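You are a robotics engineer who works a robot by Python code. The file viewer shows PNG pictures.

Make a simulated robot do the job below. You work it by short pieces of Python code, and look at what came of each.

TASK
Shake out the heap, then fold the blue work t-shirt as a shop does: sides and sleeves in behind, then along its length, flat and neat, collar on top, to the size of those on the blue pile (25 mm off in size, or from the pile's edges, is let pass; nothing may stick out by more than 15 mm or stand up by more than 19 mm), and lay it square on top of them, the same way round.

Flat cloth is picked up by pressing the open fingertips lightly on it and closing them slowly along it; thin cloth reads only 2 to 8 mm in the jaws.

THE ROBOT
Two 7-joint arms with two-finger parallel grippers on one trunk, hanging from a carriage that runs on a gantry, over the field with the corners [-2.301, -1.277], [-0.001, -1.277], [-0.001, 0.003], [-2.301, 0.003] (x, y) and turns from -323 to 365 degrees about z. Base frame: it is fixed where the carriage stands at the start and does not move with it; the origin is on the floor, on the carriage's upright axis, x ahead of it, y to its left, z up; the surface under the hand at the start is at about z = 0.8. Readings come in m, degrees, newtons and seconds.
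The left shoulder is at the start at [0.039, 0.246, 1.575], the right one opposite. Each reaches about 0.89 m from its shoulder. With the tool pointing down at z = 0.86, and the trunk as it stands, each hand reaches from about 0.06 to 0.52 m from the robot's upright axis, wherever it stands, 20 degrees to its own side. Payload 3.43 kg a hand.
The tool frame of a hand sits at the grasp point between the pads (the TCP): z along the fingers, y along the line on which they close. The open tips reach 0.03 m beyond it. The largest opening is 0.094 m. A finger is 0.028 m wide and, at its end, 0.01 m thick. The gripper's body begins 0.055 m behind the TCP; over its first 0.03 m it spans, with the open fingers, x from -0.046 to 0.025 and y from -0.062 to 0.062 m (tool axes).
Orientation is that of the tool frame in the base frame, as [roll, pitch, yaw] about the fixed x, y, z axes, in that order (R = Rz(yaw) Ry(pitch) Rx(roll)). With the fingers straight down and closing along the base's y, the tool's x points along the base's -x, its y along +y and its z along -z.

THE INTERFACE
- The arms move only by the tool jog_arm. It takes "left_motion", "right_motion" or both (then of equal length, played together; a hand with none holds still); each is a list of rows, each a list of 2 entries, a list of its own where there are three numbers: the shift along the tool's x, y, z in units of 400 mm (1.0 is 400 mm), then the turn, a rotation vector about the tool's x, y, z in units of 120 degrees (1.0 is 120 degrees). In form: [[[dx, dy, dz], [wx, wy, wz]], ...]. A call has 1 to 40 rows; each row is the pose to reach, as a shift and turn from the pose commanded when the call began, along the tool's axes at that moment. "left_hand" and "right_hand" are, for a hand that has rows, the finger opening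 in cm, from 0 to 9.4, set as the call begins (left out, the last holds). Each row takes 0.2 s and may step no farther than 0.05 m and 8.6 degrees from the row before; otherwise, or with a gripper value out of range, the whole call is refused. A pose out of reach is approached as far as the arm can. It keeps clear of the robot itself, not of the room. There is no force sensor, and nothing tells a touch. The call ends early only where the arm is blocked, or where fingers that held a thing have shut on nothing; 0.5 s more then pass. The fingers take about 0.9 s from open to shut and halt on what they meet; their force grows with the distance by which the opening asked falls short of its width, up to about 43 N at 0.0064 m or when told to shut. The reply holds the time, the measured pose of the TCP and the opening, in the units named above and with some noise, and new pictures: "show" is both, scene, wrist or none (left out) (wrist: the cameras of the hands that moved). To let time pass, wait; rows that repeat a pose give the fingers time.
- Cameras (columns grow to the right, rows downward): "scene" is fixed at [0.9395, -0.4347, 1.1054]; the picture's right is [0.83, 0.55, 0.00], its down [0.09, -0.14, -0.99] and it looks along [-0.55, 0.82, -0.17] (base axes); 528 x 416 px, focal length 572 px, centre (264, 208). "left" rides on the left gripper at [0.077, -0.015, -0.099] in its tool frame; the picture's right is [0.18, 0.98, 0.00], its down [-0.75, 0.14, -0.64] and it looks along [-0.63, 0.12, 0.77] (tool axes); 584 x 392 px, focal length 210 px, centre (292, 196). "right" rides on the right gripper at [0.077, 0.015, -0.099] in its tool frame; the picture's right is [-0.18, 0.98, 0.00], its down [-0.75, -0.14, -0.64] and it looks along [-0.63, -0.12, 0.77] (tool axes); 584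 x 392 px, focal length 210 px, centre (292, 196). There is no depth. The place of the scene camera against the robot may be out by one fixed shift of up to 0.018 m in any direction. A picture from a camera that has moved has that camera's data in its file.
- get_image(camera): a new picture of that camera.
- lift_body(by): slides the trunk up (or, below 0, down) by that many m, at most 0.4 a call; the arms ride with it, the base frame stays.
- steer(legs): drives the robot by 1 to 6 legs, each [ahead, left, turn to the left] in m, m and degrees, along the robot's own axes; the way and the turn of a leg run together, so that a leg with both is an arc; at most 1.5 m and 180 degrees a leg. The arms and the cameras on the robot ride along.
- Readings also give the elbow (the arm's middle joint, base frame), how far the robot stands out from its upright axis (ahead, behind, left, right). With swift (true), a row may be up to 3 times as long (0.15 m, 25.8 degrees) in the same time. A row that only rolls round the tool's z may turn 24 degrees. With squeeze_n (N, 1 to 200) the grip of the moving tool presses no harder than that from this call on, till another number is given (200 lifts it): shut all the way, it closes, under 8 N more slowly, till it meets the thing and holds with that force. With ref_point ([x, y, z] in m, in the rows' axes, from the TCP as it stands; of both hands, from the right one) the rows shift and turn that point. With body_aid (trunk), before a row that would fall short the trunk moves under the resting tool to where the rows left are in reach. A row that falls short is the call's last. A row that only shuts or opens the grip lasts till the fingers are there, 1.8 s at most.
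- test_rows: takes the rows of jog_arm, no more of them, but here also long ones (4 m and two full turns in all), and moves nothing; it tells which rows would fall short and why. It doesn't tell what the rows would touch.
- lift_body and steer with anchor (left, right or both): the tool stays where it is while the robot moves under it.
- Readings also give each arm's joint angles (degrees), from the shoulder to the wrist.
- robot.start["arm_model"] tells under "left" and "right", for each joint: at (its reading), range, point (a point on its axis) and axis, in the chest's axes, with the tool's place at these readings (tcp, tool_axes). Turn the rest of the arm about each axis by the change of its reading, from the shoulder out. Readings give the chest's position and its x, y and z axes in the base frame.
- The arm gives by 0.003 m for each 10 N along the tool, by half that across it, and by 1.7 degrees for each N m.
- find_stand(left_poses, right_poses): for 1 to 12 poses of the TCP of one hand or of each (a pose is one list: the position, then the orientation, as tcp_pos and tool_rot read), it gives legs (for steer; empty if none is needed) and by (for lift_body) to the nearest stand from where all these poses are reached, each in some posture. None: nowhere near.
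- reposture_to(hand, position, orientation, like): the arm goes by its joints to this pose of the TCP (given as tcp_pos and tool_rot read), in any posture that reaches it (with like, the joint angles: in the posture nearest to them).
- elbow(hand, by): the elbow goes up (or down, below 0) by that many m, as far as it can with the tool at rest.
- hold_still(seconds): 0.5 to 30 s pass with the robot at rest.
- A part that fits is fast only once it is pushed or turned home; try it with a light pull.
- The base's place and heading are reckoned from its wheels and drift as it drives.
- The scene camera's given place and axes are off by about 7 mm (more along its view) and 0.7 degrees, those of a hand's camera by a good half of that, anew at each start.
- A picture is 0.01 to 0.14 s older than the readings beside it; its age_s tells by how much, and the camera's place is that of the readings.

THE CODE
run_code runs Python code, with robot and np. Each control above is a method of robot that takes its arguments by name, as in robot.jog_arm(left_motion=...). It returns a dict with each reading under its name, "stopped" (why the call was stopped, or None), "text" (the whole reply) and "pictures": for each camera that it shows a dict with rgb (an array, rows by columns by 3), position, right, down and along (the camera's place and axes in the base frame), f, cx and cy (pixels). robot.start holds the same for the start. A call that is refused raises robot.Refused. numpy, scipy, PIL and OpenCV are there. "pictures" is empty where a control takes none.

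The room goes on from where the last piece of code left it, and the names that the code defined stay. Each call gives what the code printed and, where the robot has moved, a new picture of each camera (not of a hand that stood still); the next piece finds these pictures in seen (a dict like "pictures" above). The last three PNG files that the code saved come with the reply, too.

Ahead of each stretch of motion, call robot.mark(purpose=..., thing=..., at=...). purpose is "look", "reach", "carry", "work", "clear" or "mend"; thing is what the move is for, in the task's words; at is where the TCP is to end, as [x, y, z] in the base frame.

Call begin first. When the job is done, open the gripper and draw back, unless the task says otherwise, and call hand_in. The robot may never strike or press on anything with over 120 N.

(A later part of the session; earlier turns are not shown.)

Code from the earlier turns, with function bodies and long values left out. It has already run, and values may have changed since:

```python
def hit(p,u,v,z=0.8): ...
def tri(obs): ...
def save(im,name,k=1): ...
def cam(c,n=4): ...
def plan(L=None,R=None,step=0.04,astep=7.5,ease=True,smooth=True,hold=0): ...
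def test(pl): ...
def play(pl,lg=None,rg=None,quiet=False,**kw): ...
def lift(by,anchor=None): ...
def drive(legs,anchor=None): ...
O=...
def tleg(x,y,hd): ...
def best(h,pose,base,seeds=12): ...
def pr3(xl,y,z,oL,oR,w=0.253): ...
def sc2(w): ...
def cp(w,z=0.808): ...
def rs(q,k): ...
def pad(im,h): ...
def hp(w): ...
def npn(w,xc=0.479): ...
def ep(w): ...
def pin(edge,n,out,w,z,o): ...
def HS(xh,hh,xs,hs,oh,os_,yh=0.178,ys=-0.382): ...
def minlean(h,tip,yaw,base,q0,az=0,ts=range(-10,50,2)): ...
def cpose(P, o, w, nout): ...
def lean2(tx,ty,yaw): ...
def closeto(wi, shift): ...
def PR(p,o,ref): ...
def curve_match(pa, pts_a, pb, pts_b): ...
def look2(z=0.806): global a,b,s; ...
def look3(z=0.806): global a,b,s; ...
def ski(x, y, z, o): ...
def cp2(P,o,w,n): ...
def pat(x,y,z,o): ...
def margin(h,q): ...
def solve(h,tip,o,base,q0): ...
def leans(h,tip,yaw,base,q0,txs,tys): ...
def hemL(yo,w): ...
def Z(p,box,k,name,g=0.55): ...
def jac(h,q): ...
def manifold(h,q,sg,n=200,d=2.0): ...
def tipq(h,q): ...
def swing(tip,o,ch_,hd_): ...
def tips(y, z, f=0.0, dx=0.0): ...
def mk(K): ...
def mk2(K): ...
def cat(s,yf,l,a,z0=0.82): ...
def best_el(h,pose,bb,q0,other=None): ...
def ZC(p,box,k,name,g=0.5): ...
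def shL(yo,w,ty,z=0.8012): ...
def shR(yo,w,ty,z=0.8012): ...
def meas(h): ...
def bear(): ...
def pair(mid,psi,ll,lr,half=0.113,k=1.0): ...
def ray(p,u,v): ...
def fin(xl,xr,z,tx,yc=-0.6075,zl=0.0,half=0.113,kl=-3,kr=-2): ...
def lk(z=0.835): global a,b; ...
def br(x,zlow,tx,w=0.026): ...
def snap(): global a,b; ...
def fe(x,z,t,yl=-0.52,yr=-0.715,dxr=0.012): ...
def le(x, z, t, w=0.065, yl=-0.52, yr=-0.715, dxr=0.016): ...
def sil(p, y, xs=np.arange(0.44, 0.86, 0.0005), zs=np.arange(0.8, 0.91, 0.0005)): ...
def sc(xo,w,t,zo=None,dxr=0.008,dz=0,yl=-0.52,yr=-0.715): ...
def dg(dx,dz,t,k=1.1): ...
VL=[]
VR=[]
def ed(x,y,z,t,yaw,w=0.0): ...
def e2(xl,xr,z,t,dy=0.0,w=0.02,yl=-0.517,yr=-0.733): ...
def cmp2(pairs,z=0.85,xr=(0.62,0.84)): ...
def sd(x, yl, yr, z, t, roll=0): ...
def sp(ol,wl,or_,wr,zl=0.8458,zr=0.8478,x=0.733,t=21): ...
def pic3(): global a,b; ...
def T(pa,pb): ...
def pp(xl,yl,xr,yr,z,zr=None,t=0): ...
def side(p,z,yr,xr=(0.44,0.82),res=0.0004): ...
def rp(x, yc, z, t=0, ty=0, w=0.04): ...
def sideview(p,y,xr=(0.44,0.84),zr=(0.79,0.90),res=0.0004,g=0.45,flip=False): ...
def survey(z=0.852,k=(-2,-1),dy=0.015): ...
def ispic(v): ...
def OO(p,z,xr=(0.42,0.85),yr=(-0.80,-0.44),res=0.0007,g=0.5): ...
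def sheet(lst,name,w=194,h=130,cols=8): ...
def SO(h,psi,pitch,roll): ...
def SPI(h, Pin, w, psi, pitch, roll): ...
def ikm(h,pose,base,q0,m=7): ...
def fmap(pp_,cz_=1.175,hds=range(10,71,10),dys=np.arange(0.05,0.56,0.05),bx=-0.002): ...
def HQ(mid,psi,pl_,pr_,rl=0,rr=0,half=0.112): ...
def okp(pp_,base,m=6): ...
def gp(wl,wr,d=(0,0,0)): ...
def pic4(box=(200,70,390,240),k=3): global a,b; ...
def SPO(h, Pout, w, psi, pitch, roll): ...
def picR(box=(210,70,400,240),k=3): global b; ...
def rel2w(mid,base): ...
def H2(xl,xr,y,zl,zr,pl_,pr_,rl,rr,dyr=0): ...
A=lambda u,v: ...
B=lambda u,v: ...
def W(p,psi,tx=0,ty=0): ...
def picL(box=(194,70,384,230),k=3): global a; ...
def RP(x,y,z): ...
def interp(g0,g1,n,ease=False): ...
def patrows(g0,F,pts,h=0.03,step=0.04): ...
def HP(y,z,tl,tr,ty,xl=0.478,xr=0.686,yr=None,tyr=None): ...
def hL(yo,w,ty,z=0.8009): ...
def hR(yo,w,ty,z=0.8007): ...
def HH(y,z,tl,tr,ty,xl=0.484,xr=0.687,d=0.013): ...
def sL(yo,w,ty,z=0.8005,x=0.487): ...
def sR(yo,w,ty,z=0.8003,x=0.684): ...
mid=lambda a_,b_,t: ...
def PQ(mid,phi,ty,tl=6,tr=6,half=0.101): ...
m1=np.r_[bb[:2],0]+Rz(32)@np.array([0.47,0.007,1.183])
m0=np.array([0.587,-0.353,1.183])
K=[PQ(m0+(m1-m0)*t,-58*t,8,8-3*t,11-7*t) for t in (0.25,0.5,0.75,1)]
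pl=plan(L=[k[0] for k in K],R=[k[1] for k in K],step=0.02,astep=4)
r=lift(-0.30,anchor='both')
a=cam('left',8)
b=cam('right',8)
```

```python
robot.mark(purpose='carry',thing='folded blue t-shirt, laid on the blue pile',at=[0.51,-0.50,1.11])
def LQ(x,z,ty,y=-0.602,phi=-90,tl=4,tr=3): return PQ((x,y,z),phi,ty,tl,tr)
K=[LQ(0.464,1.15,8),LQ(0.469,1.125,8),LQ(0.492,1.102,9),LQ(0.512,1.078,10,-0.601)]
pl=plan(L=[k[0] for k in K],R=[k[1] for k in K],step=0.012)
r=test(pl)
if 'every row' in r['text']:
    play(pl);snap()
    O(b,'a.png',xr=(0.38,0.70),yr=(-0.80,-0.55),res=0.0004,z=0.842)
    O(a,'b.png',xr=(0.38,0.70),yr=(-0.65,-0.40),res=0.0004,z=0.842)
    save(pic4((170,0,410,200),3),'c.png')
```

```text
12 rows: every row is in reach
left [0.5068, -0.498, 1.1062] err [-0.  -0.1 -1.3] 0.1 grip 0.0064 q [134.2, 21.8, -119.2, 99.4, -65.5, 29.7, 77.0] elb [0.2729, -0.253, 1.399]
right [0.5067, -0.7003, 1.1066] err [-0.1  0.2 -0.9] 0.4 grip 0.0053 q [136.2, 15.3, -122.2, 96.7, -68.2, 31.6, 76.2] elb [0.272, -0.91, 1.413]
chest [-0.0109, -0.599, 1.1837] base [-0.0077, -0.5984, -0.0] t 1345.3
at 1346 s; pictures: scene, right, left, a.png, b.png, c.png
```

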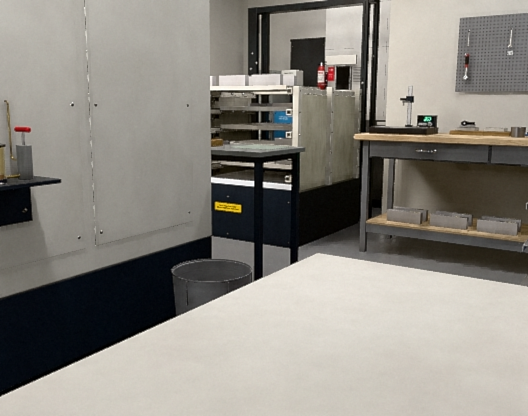

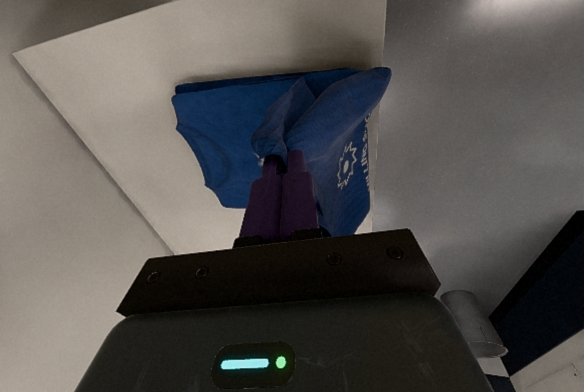

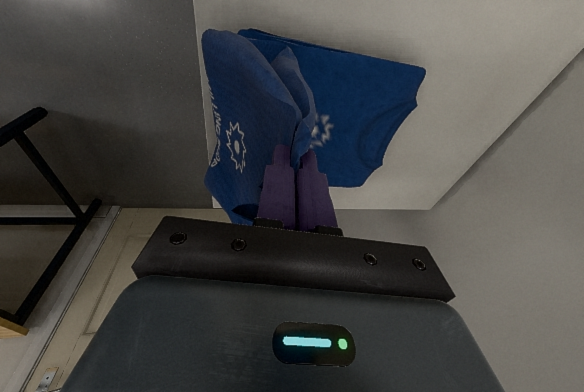

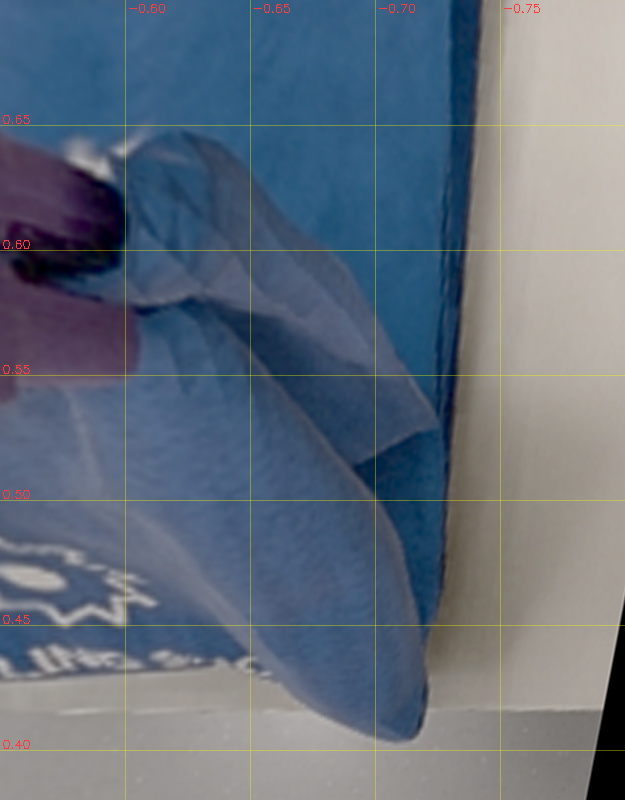

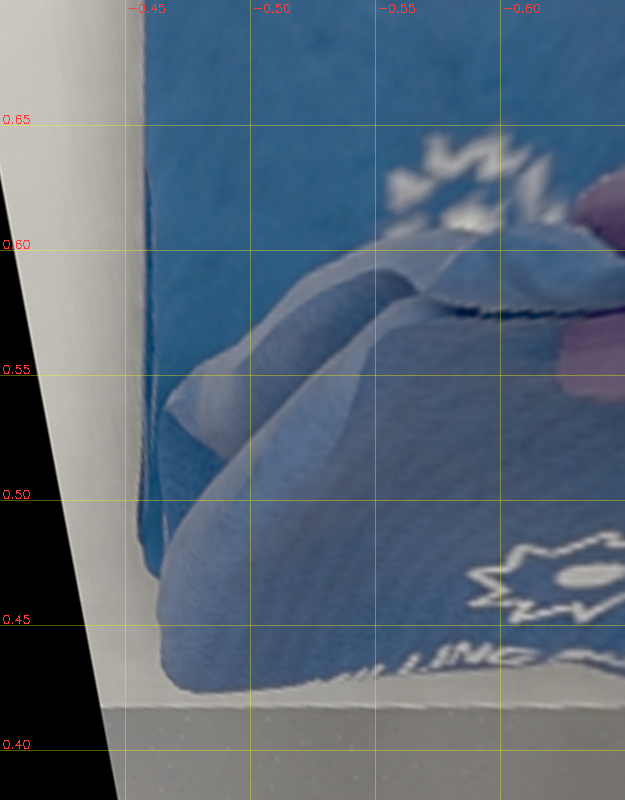

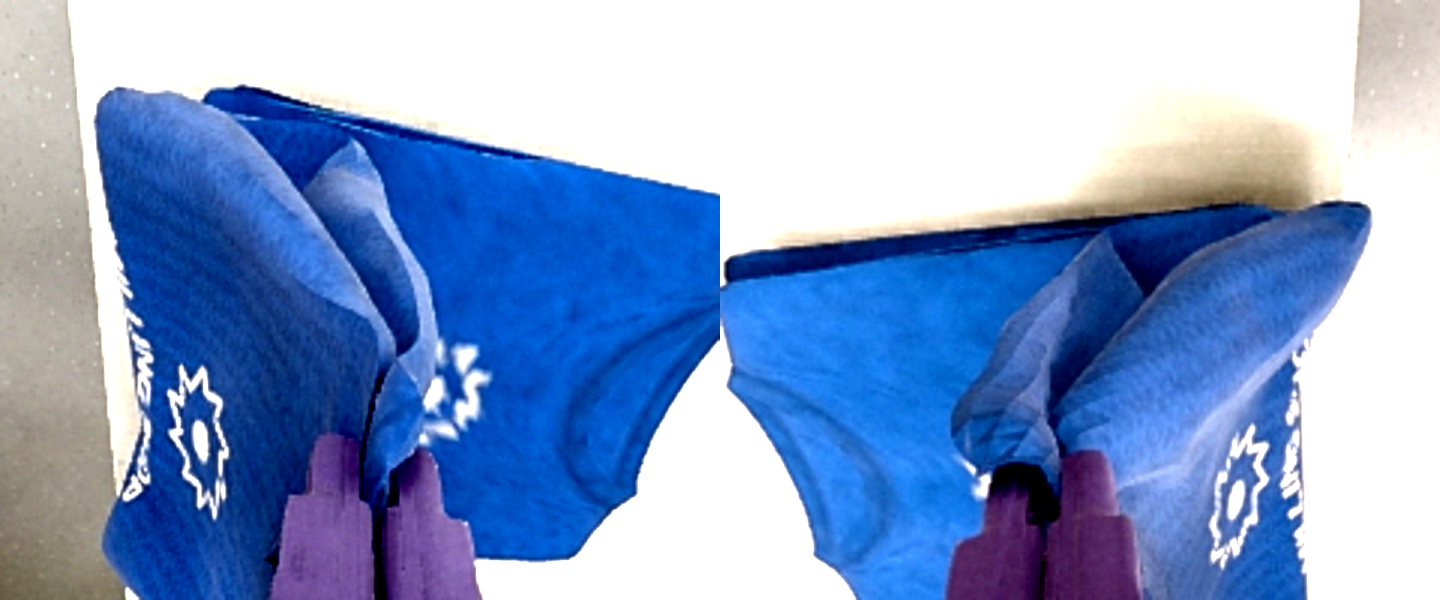

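```python
K=[LQ(0.548,1.068,11,-0.600),LQ(0.595,1.03,13,-0.599),LQ(0.64,0.982,15,-0.598)]
pl=plan(L=[k[0] for k in K],R=[k[1] for k in K],step=0.016)
r=test(pl)
if 'every row' in r['text']:
    play(pl);snap()
    O(b,'a.png',xr=(0.38,0.82),yr=(-0.80,-0.50),res=0.0005,z=0.845)
    O(a,'b.png',xr=(0.38,0.82),yr=(-0.70,-0.40),res=0.0005,z=0.845)
    save(pic4((110,0,410,220),2),'c.png')
```

```text
12 rows: every row is in reach
left [0.6316, -0.4944, 1.01] err [-0.7  0.6 -0.9] 0.3 grip 0.0064 q [117.9, 12.8, -125.7, 75.0, -57.6, 22.1, 65.2] elb [0.335, -0.303, 1.325]
right [0.6323, -0.6978, 1.0106] err [ 0.1 -0.3 -0.3] 0.3 grip 0.0053 q [117.4, 7.1, -126.3, 70.6, -63.2, 21.8, 63.9] elb [0.339, -0.8629, 1.324]
chest [-0.0109, -0.5991, 1.1838] base [-0.0077, -0.5984, -0.0] t 1348.6
at 1349 s; pictures: scene, right, left, a.png, b.png, c.png
```

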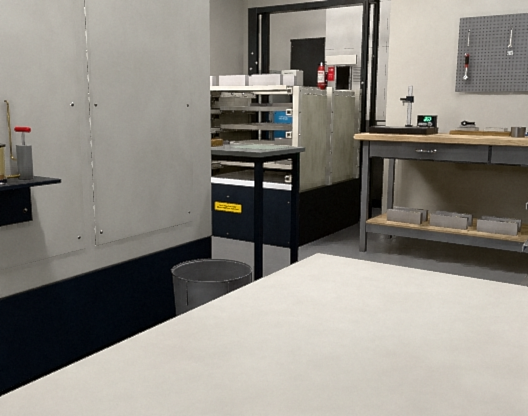

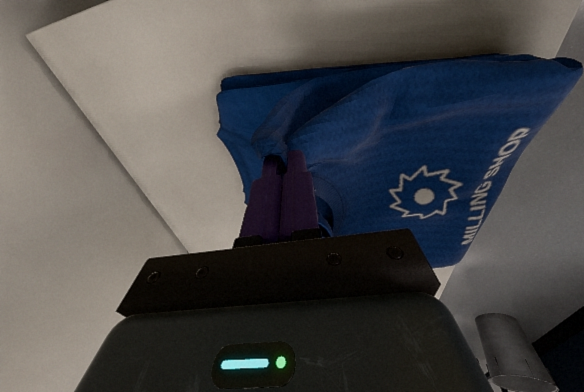

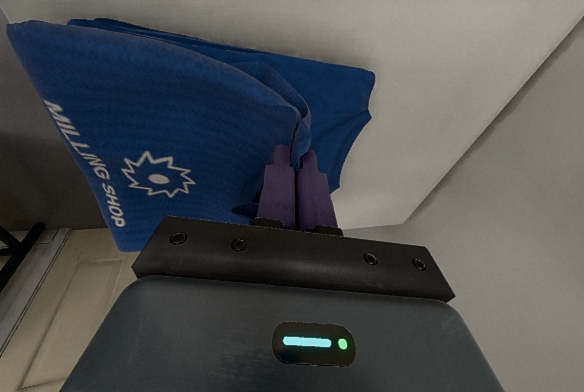

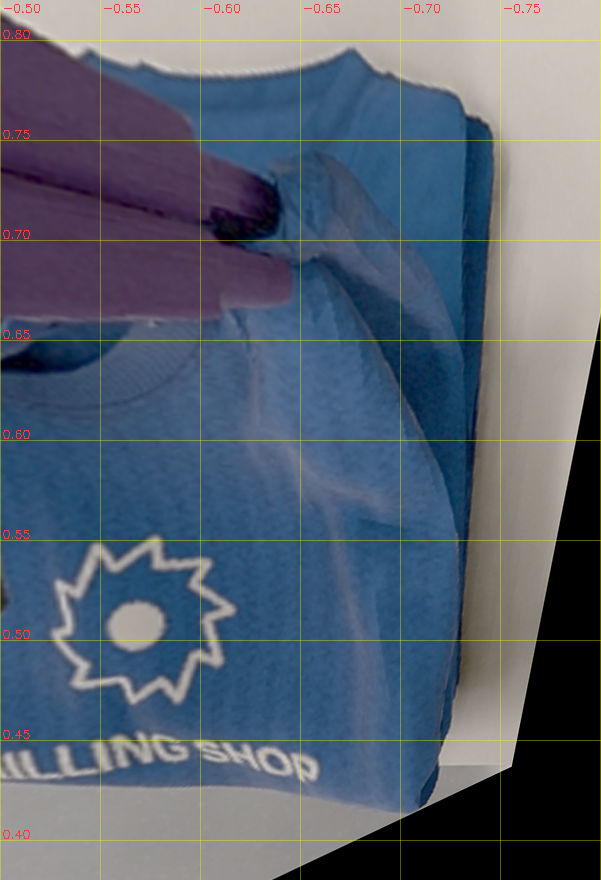

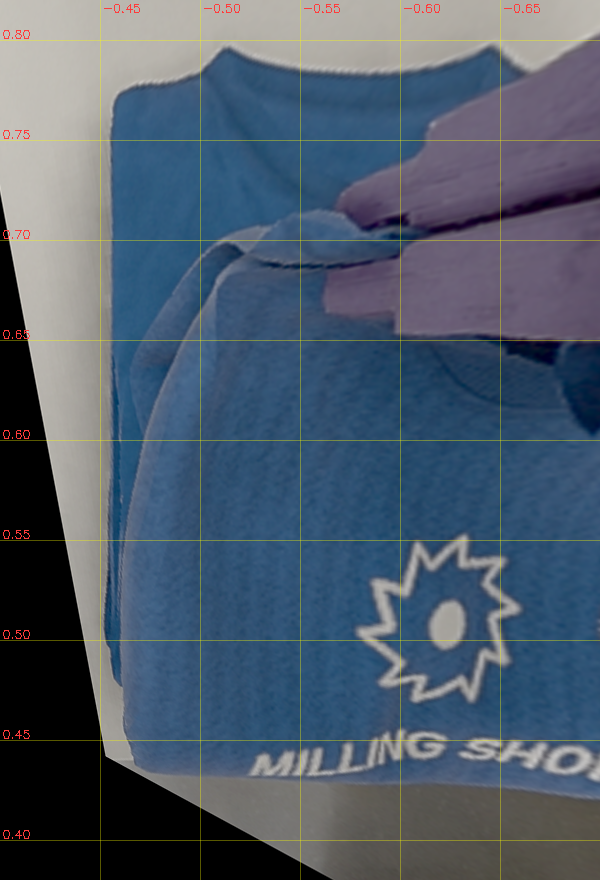

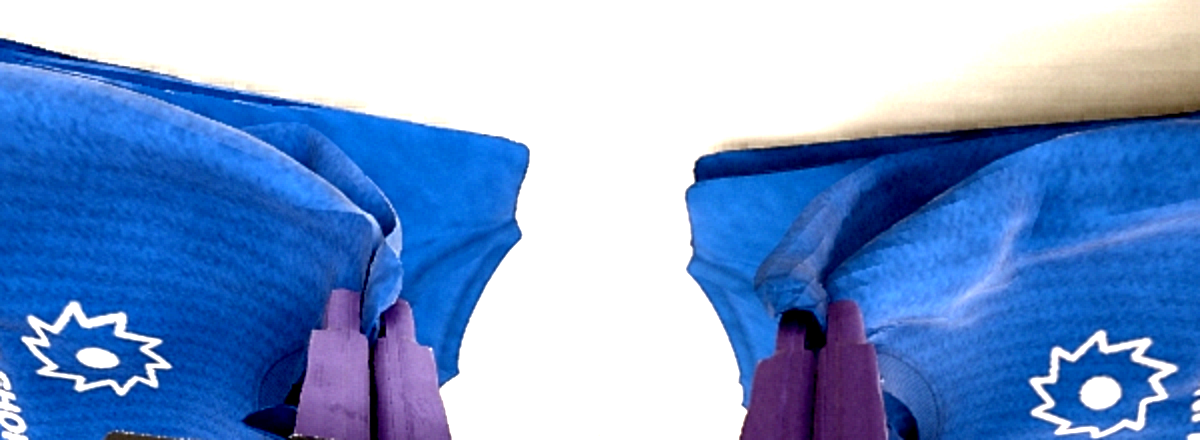

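```python
a=cam('left',8);b=cam('right',8)
print('gear',tri([(a,159.5,179),(b,423.5,196.5)]))
print('M',tri([(a,48,105),(b,466,243)]),'P',tri([(a,118,222),(b,523,133)]))
Z(a,(0,0,330,180),3,'a.png');Z(b,(254,30,584,210),3,'b.png')
```

```text
gear (array([ 0.519, -0.595,  0.879]), [array([-0.5,  0.1]), array([-0.5, -0.1])])
M (array([ 0.454, -0.515,  0.876]), [array([ 1. , -0.1]), array([0.5, 0.2])]) P (array([ 0.455, -0.669,  0.879]), [array([-0.7,  0.3]), array([-1.3, -0.1])])
at 1349 s; pictures: a.png, b.png
```

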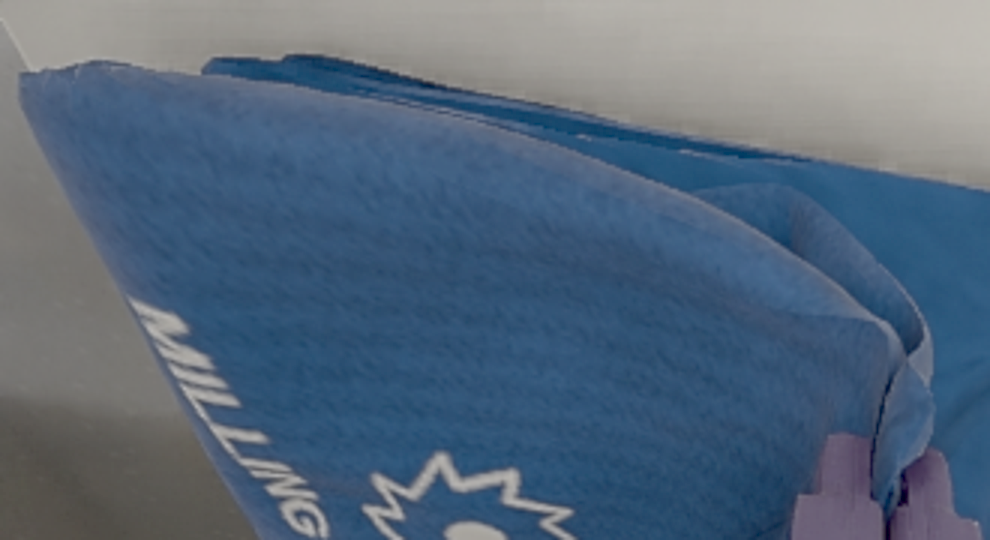

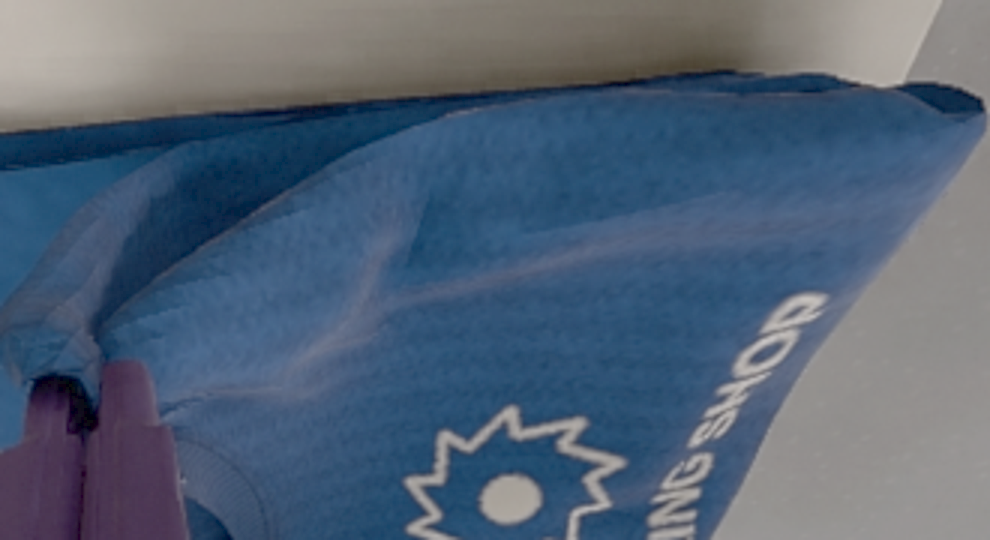

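```python
robot.mark(purpose='mend',thing='folded blue t-shirt, landed nearer on the blue pile',at=[0.607,-0.495,1.005])
K=[LQ(0.585,1.04,13,-0.599),LQ(0.52,1.10,10,-0.600),LQ(0.468,1.142,8,-0.601),LQ(0.442,1.148,8,-0.602)]
pl=plan(L=[k[0] for k in K],R=[k[1] for k in K],step=0.016,hold=2)
r=test(pl)
if 'every row' in r['text']:
    play(pl,quiet=True);snap()
    O(b,'a.png',xr=(0.36,0.62),yr=(-0.80,-0.55),res=0.0005,z=0.845)
    O(a,'b.png',xr=(0.36,0.62),yr=(-0.65,-0.40),res=0.0005,z=0.845)
    save(pic4((170,0,410,200),3),'c.png')
```

```text
20 rows: every row is in reach
at 1354 s; pictures: scene, right, left, a.png, b.png, c.png
```

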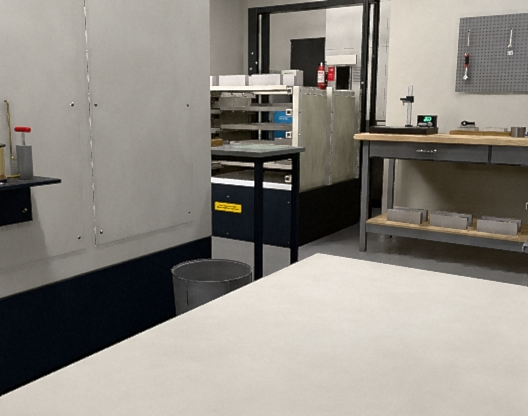

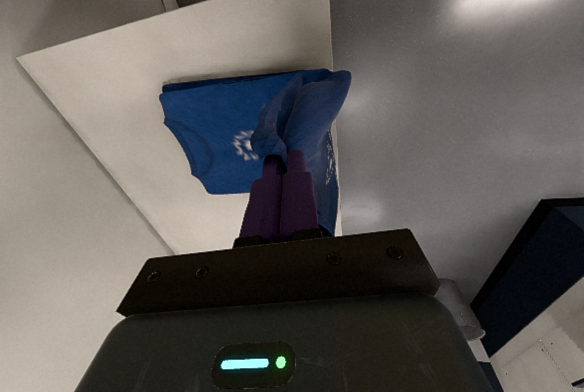

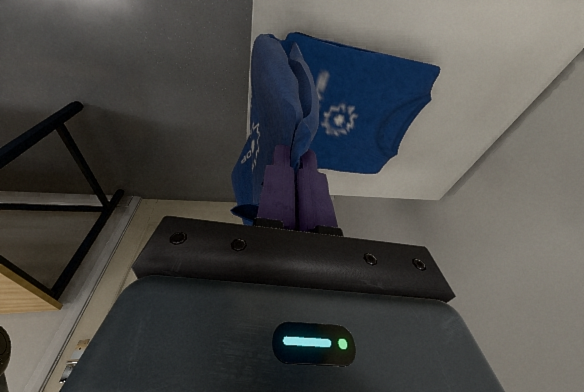

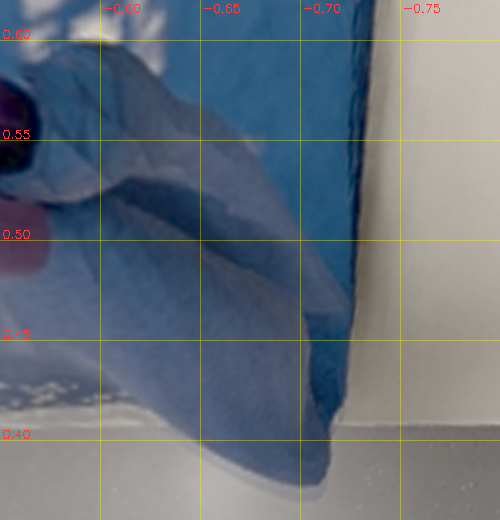

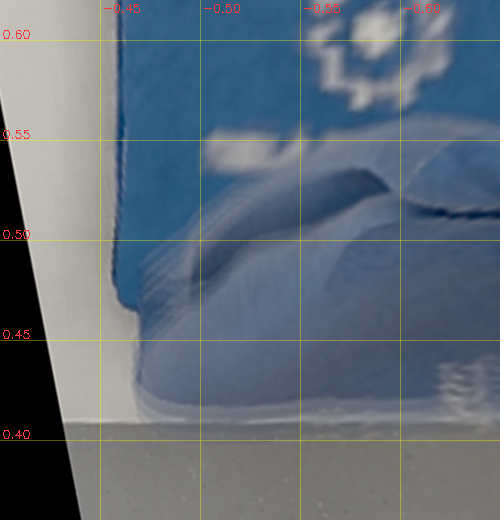

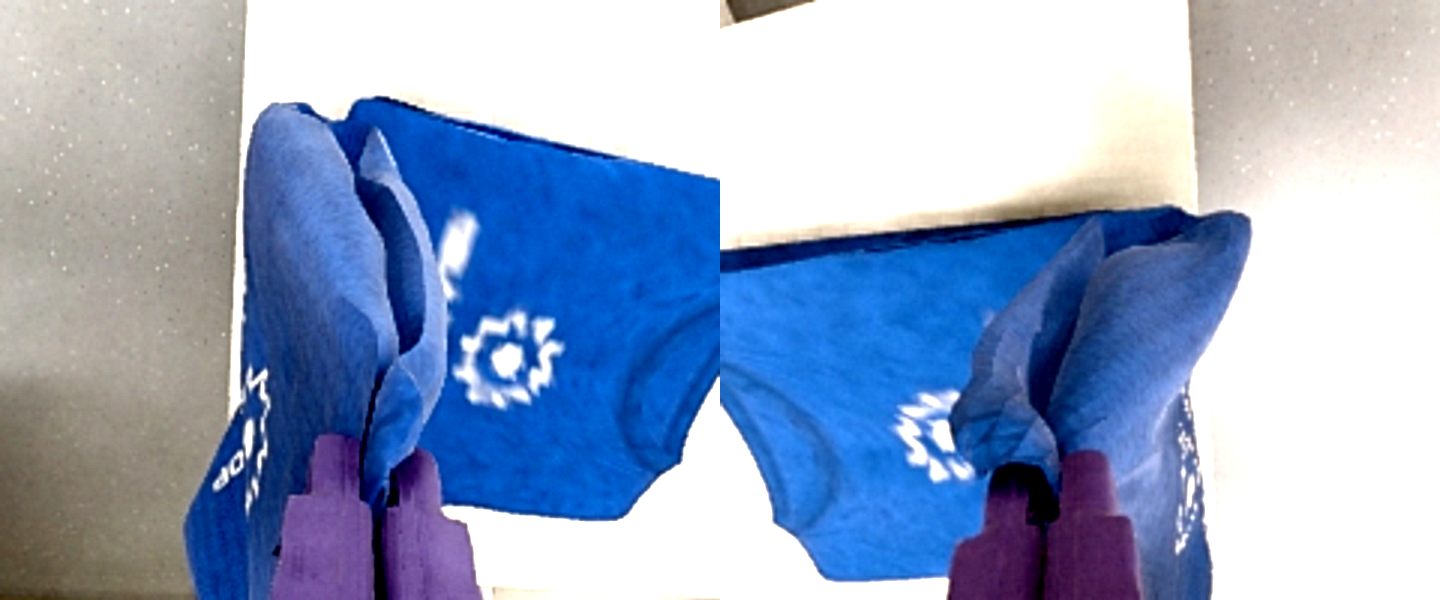

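```python
robot.mark(purpose='carry',thing='folded blue t-shirt, laid on the blue pile',at=[0.607,-0.495,1.005])
K=[LQ(0.446,1.125,8),LQ(0.458,1.098,9,-0.601),LQ(0.505,1.072,10,-0.600),LQ(0.567,1.026,13,-0.599),LQ(0.617,0.978,15,-0.598)]
pl=plan(L=[k[0] for k in K],R=[k[1] for k in K],step=0.016)
r=test(pl)
if 'every row' in r['text']:
    play(pl);snap()
    O(b,'a.png',xr=(0.36,0.82),yr=(-0.80,-0.50),res=0.0005,z=0.845)
    O(a,'b.png',xr=(0.36,0.82),yr=(-0.70,-0.40),res=0.0005,z=0.845)
```

```text
17 rows: every row is in reach
left [0.609, -0.4946, 1.0059] err [-0.3  0.4 -1. ] 0.3 grip 0.0064 q [119.7, 15.1, -126.1, 82.1, -56.2, 19.9, 69.1] elb [0.329, -0.29, 1.334]
right [0.6087, -0.6981, 1.0058] err [-0.5 -0.6 -1.1] 0.4 grip 0.0053 q [119.7, 9.1, -127.0, 78.4, -61.6, 20.0, 68.6] elb [0.332, -0.875, 1.336]
chest [-0.0109, -0.5991, 1.1843] base [-0.0077, -0.5984, -0.0] t 1358.3
at 1358 s; pictures: scene, right, left, a.png, b.png
```

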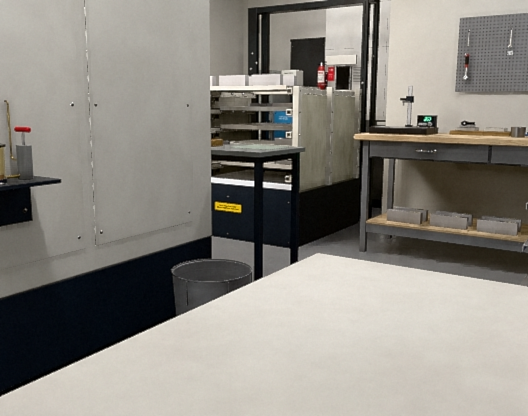

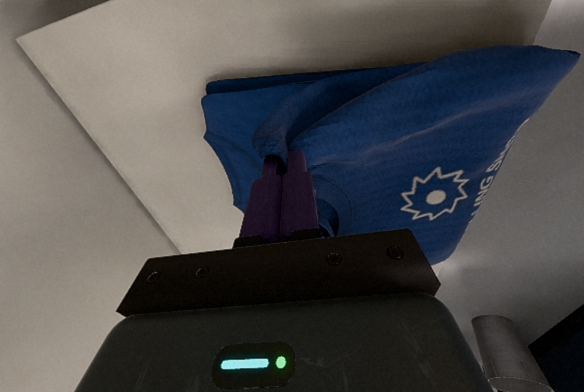

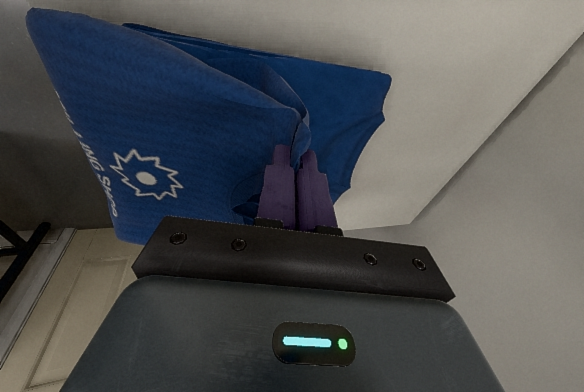

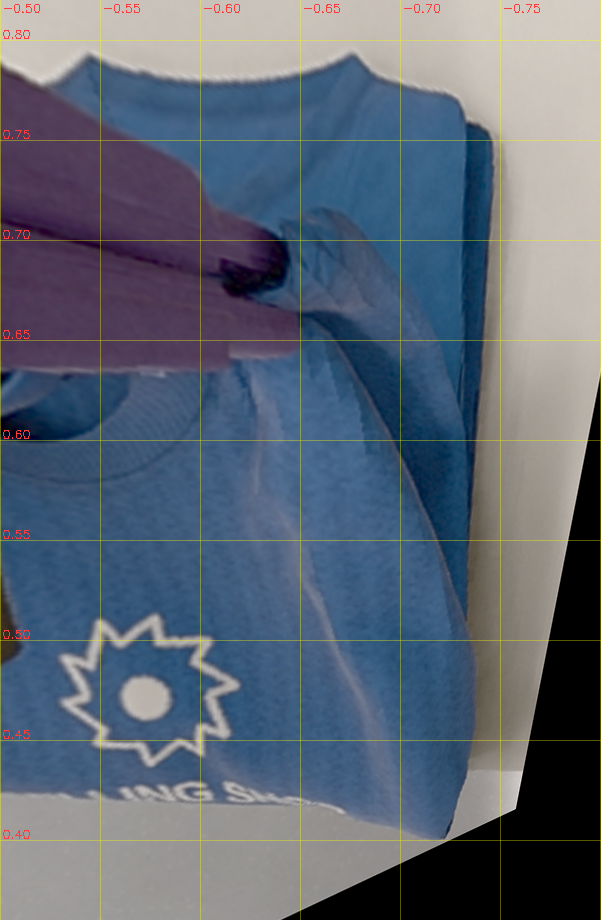

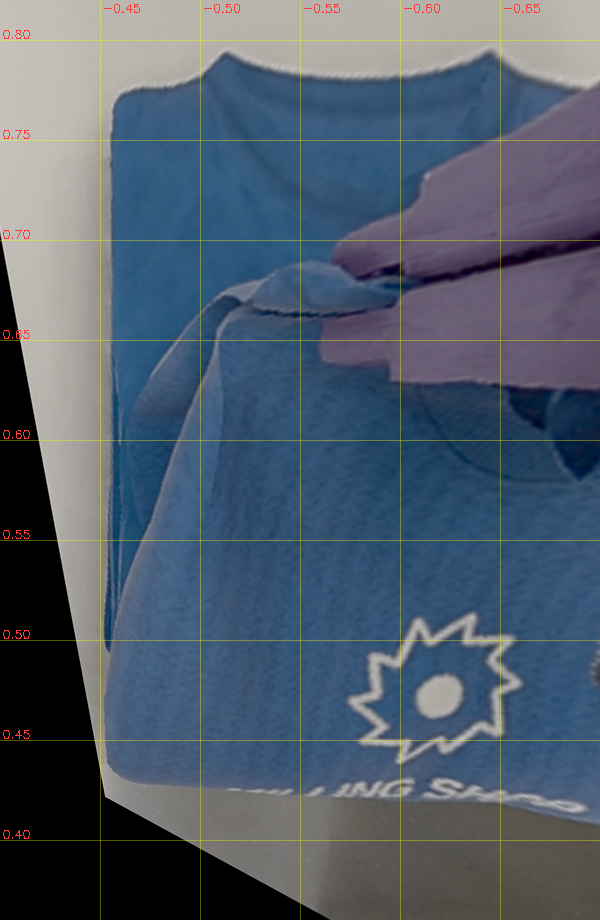

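```python
a=cam('left',8);b=cam('right',8)
print('gear',tri([(a,147,178),(b,436,197.5)]))
print('corners',tri([(a,27,9),(b,447,262)]),tri([(a,117,238),(b,580,54)]))
print(a['position'],b['position'])
O(b,'a.png',xr=(0.36,0.70),yr=(-0.80,-0.40),res=0.0005,z=0.865)
O(a,'b.png',xr=(0.36,0.70),yr=(-0.80,-0.40),res=0.0005,z=0.865)
```

```text
gear (array([ 0.483, -0.595,  0.873]), [array([-1.1,  0.2]), array([-1.1, -0.2])])
corners (array([ 0.437, -0.453,  0.855]), [array([-6. , -0.6]), array([-2.2, -0.9])]) (array([ 0.411, -0.725,  0.86 ]), [array([ 0., -0.]), array([ 0.1, -0. ])])
[ 0.57  -0.41   1.094] [ 0.567 -0.772  1.101]
at 1358 s; pictures: a.png, b.png
```

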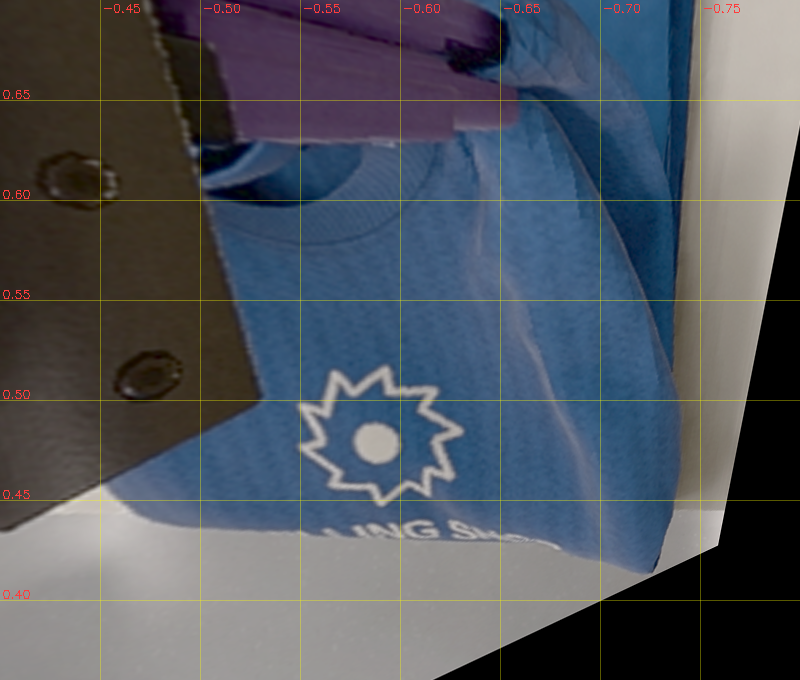

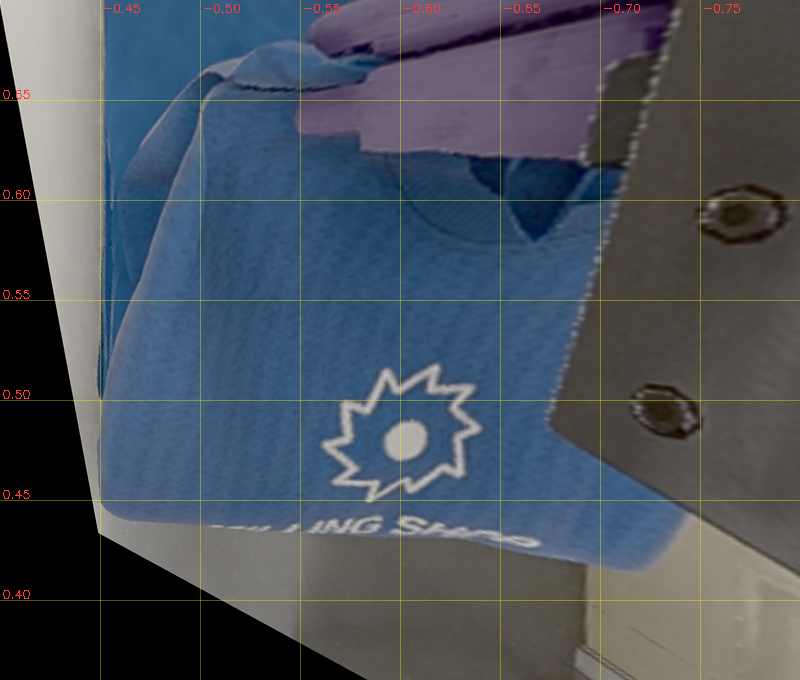

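```python
K=[LQ(0.662,0.934,17,-0.597),LQ(0.712,0.885,20,-0.596)]
pl=plan(L=[k[0] for k in K],R=[k[1] for k in K],step=0.014)
r=test(pl)
if 'every row' in r['text']:
    play(pl);snap()
    O(b,'a.png',xr=(0.38,0.84),yr=(-0.80,-0.45),res=0.0005,z=0.855)
    O(a,'b.png',xr=(0.38,0.84),yr=(-0.75,-0.40),res=0.0005,z=0.855)
```

```text
11 rows: every row is in reach
left [0.7007, -0.4923, 0.9114] err [-1.1  0.7 -1.7] 0.2 grip 0.0064 q [102.5, 6.8, -127.3, 55.4, -50.2, 16.0, 57.6] elb [0.365, -0.338, 1.238]
right [0.7012, -0.6964, 0.9122] err [-0.6 -0.9 -1. ] 0.5 grip 0.0053 q [100.3, 0.3, -125.8, 47.1, -58.5, 14.4, 53.3] elb [0.3659, -0.822, 1.225]
chest [-0.0111, -0.5991, 1.1828] base [-0.0077, -0.5984, -0.0] t 1361.1
at 1361 s; pictures: scene, right, left, a.png, b.png
```

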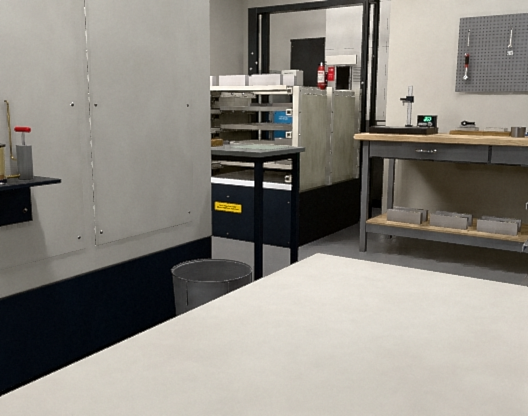

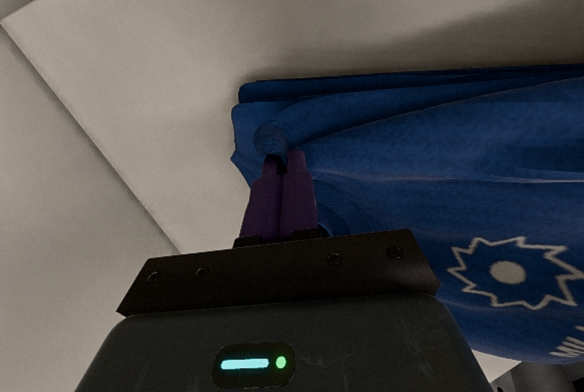

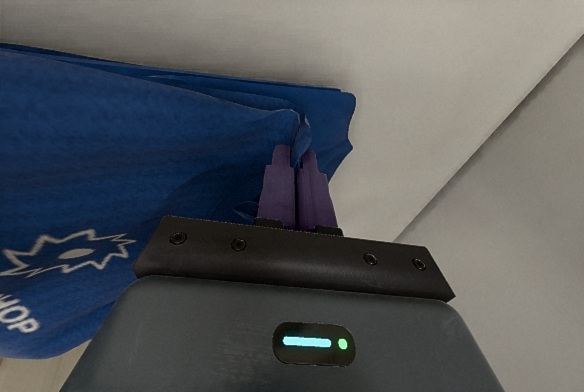

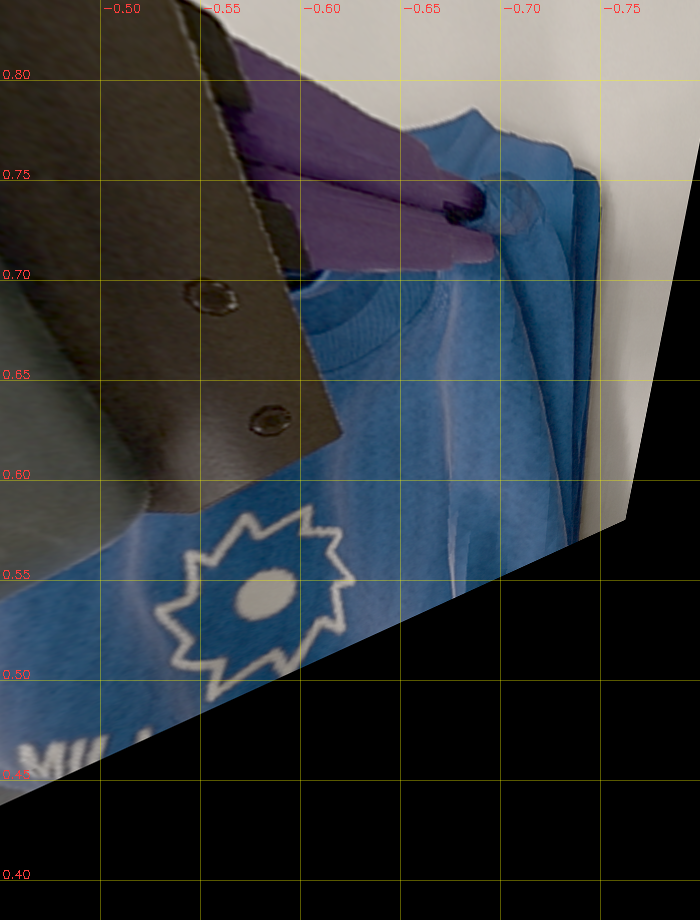

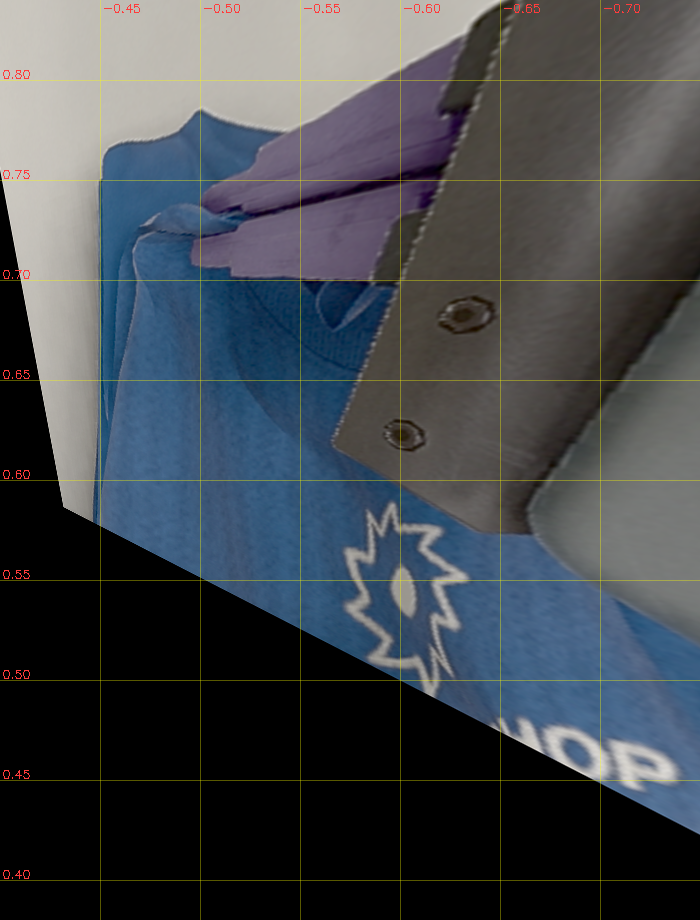

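```python
a=cam('left',8);b=cam('right',8)
print('gear',tri([(a,75,253.5),(b,507,272.5)]))
print(a['position'],b['position'])
for z in (0.85,0.86,0.87,0.88,0.89): print(z,hit(a,27,325,z).round(3),hit(b,563,350,z).round(3), hit(a,45,358,z).round(3),hit(b,560,362,z).round(3))
Z(a,(0,30,380,392),2,'a.png');Z(b,(204,30,584,392),2,'b.png')
```

```text
gear (array([ 0.549, -0.592,  0.862]), [array([-0.3,  0.2]), array([-0.3, -0.2])])
[ 0.654 -0.408  0.995] [ 0.652 -0.771  1.003]
0.85 [ 0.452 -0.729  0.85 ] [ 0.457 -0.465  0.85 ] [ 0.414 -0.85   0.85 ] [ 0.447 -0.436  0.85 ]
0.86 [ 0.466 -0.707  0.86 ] [ 0.47  -0.485  0.86 ] [ 0.431 -0.82   0.86 ] [ 0.461 -0.458  0.86 ]
0.87 [ 0.48  -0.685  0.87 ] [ 0.483 -0.505  0.87 ] [ 0.447 -0.789  0.87 ] [ 0.474 -0.48   0.87 ]
0.88 [ 0.494 -0.663  0.88 ] [ 0.495 -0.525  0.88 ] [ 0.464 -0.759  0.88 ] [ 0.487 -0.502  0.88 ]
0.89 [ 0.508 -0.641  0.89 ] [ 0.508 -0.545  0.89 ] [ 0.48  -0.729  0.89 ] [ 0.501 -0.524  0.89 ]
at 1361 s; pictures: a.png, b.png
```

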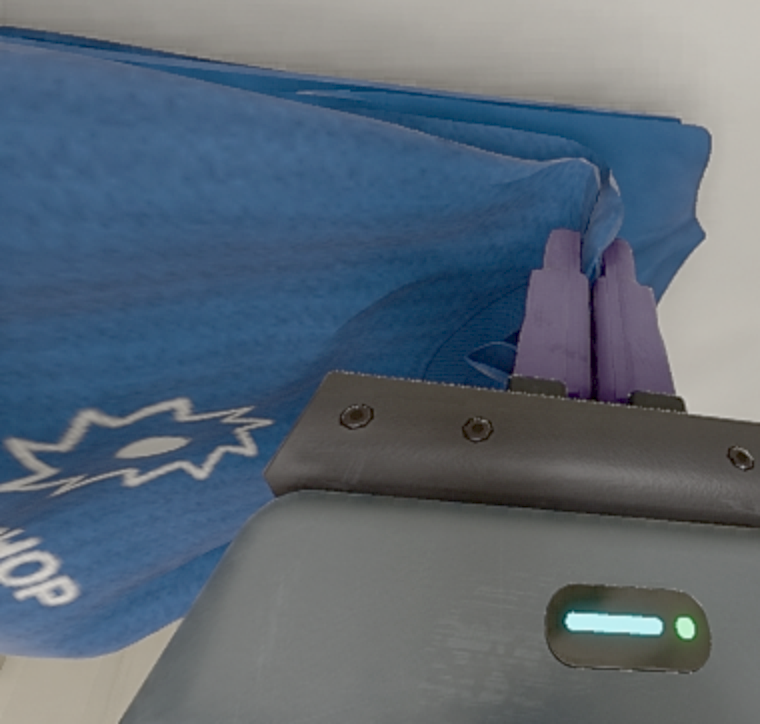

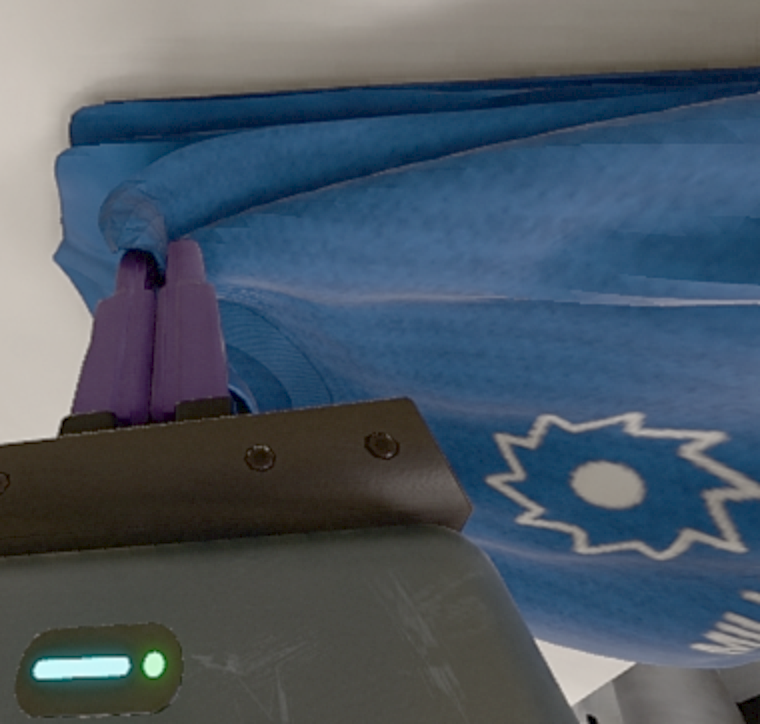

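```python
def LQ(x,z,ty,y=-0.596,phi=-90,tl=4,tr=3,half=0.101): return PQ((x,y,z),phi,ty,tl,tr,half)
robot.mark(purpose='carry',thing='folded blue t-shirt, laid on the blue pile',at=[0.735,-0.492,0.882])
K=[LQ(0.733,0.868,22,half=0.103),LQ(0.747,0.855,24,half=0.104)]
pl=plan(L=[k[0] for k in K],R=[k[1] for k in K],step=0.01)
r=test(pl)
if 'every row' in r['text']:
    play(pl);snap();bear()
    Z(a,(0,30,380,392),2,'a.png');Z(b,(204,30,584,392),2,'b.png');save(pic4((190,70,400,240),3),'c.png')
```

```text
6 rows: every row is in reach
left [0.7341, -0.4898, 0.8829] err [-0.7  0.3  0.5] 0.1 grip 0.0064 q [95.4, 3.5, -125.3, 43.3, -48.1, 13.3, 51.1] elb [0.37, -0.358, 1.197]
right [0.7341, -0.6985, 0.8825] err [-0.7  0.1  0.1] 0.5 grip 0.0053 q [93.0, -4.5, -126.8, 32.5, -54.7, 13.9, 47.9] elb [0.365, -0.794, 1.182]
chest [-0.0109, -0.5992, 1.1834] base [-0.0077, -0.5984, -0.0] t 1362.8
left rot err [ 0.06 -0.   -0.02] tips [array([ 0.743, -0.492,  0.854]), array([ 0.749, -0.492,  0.857])]
right rot err [0.15 0.5  0.06] tips [array([ 0.749, -0.7  ,  0.856]), array([ 0.744, -0.7  ,  0.854])]
at 1363 s; pictures: scene, right, left, a.png, b.png, c.png
```

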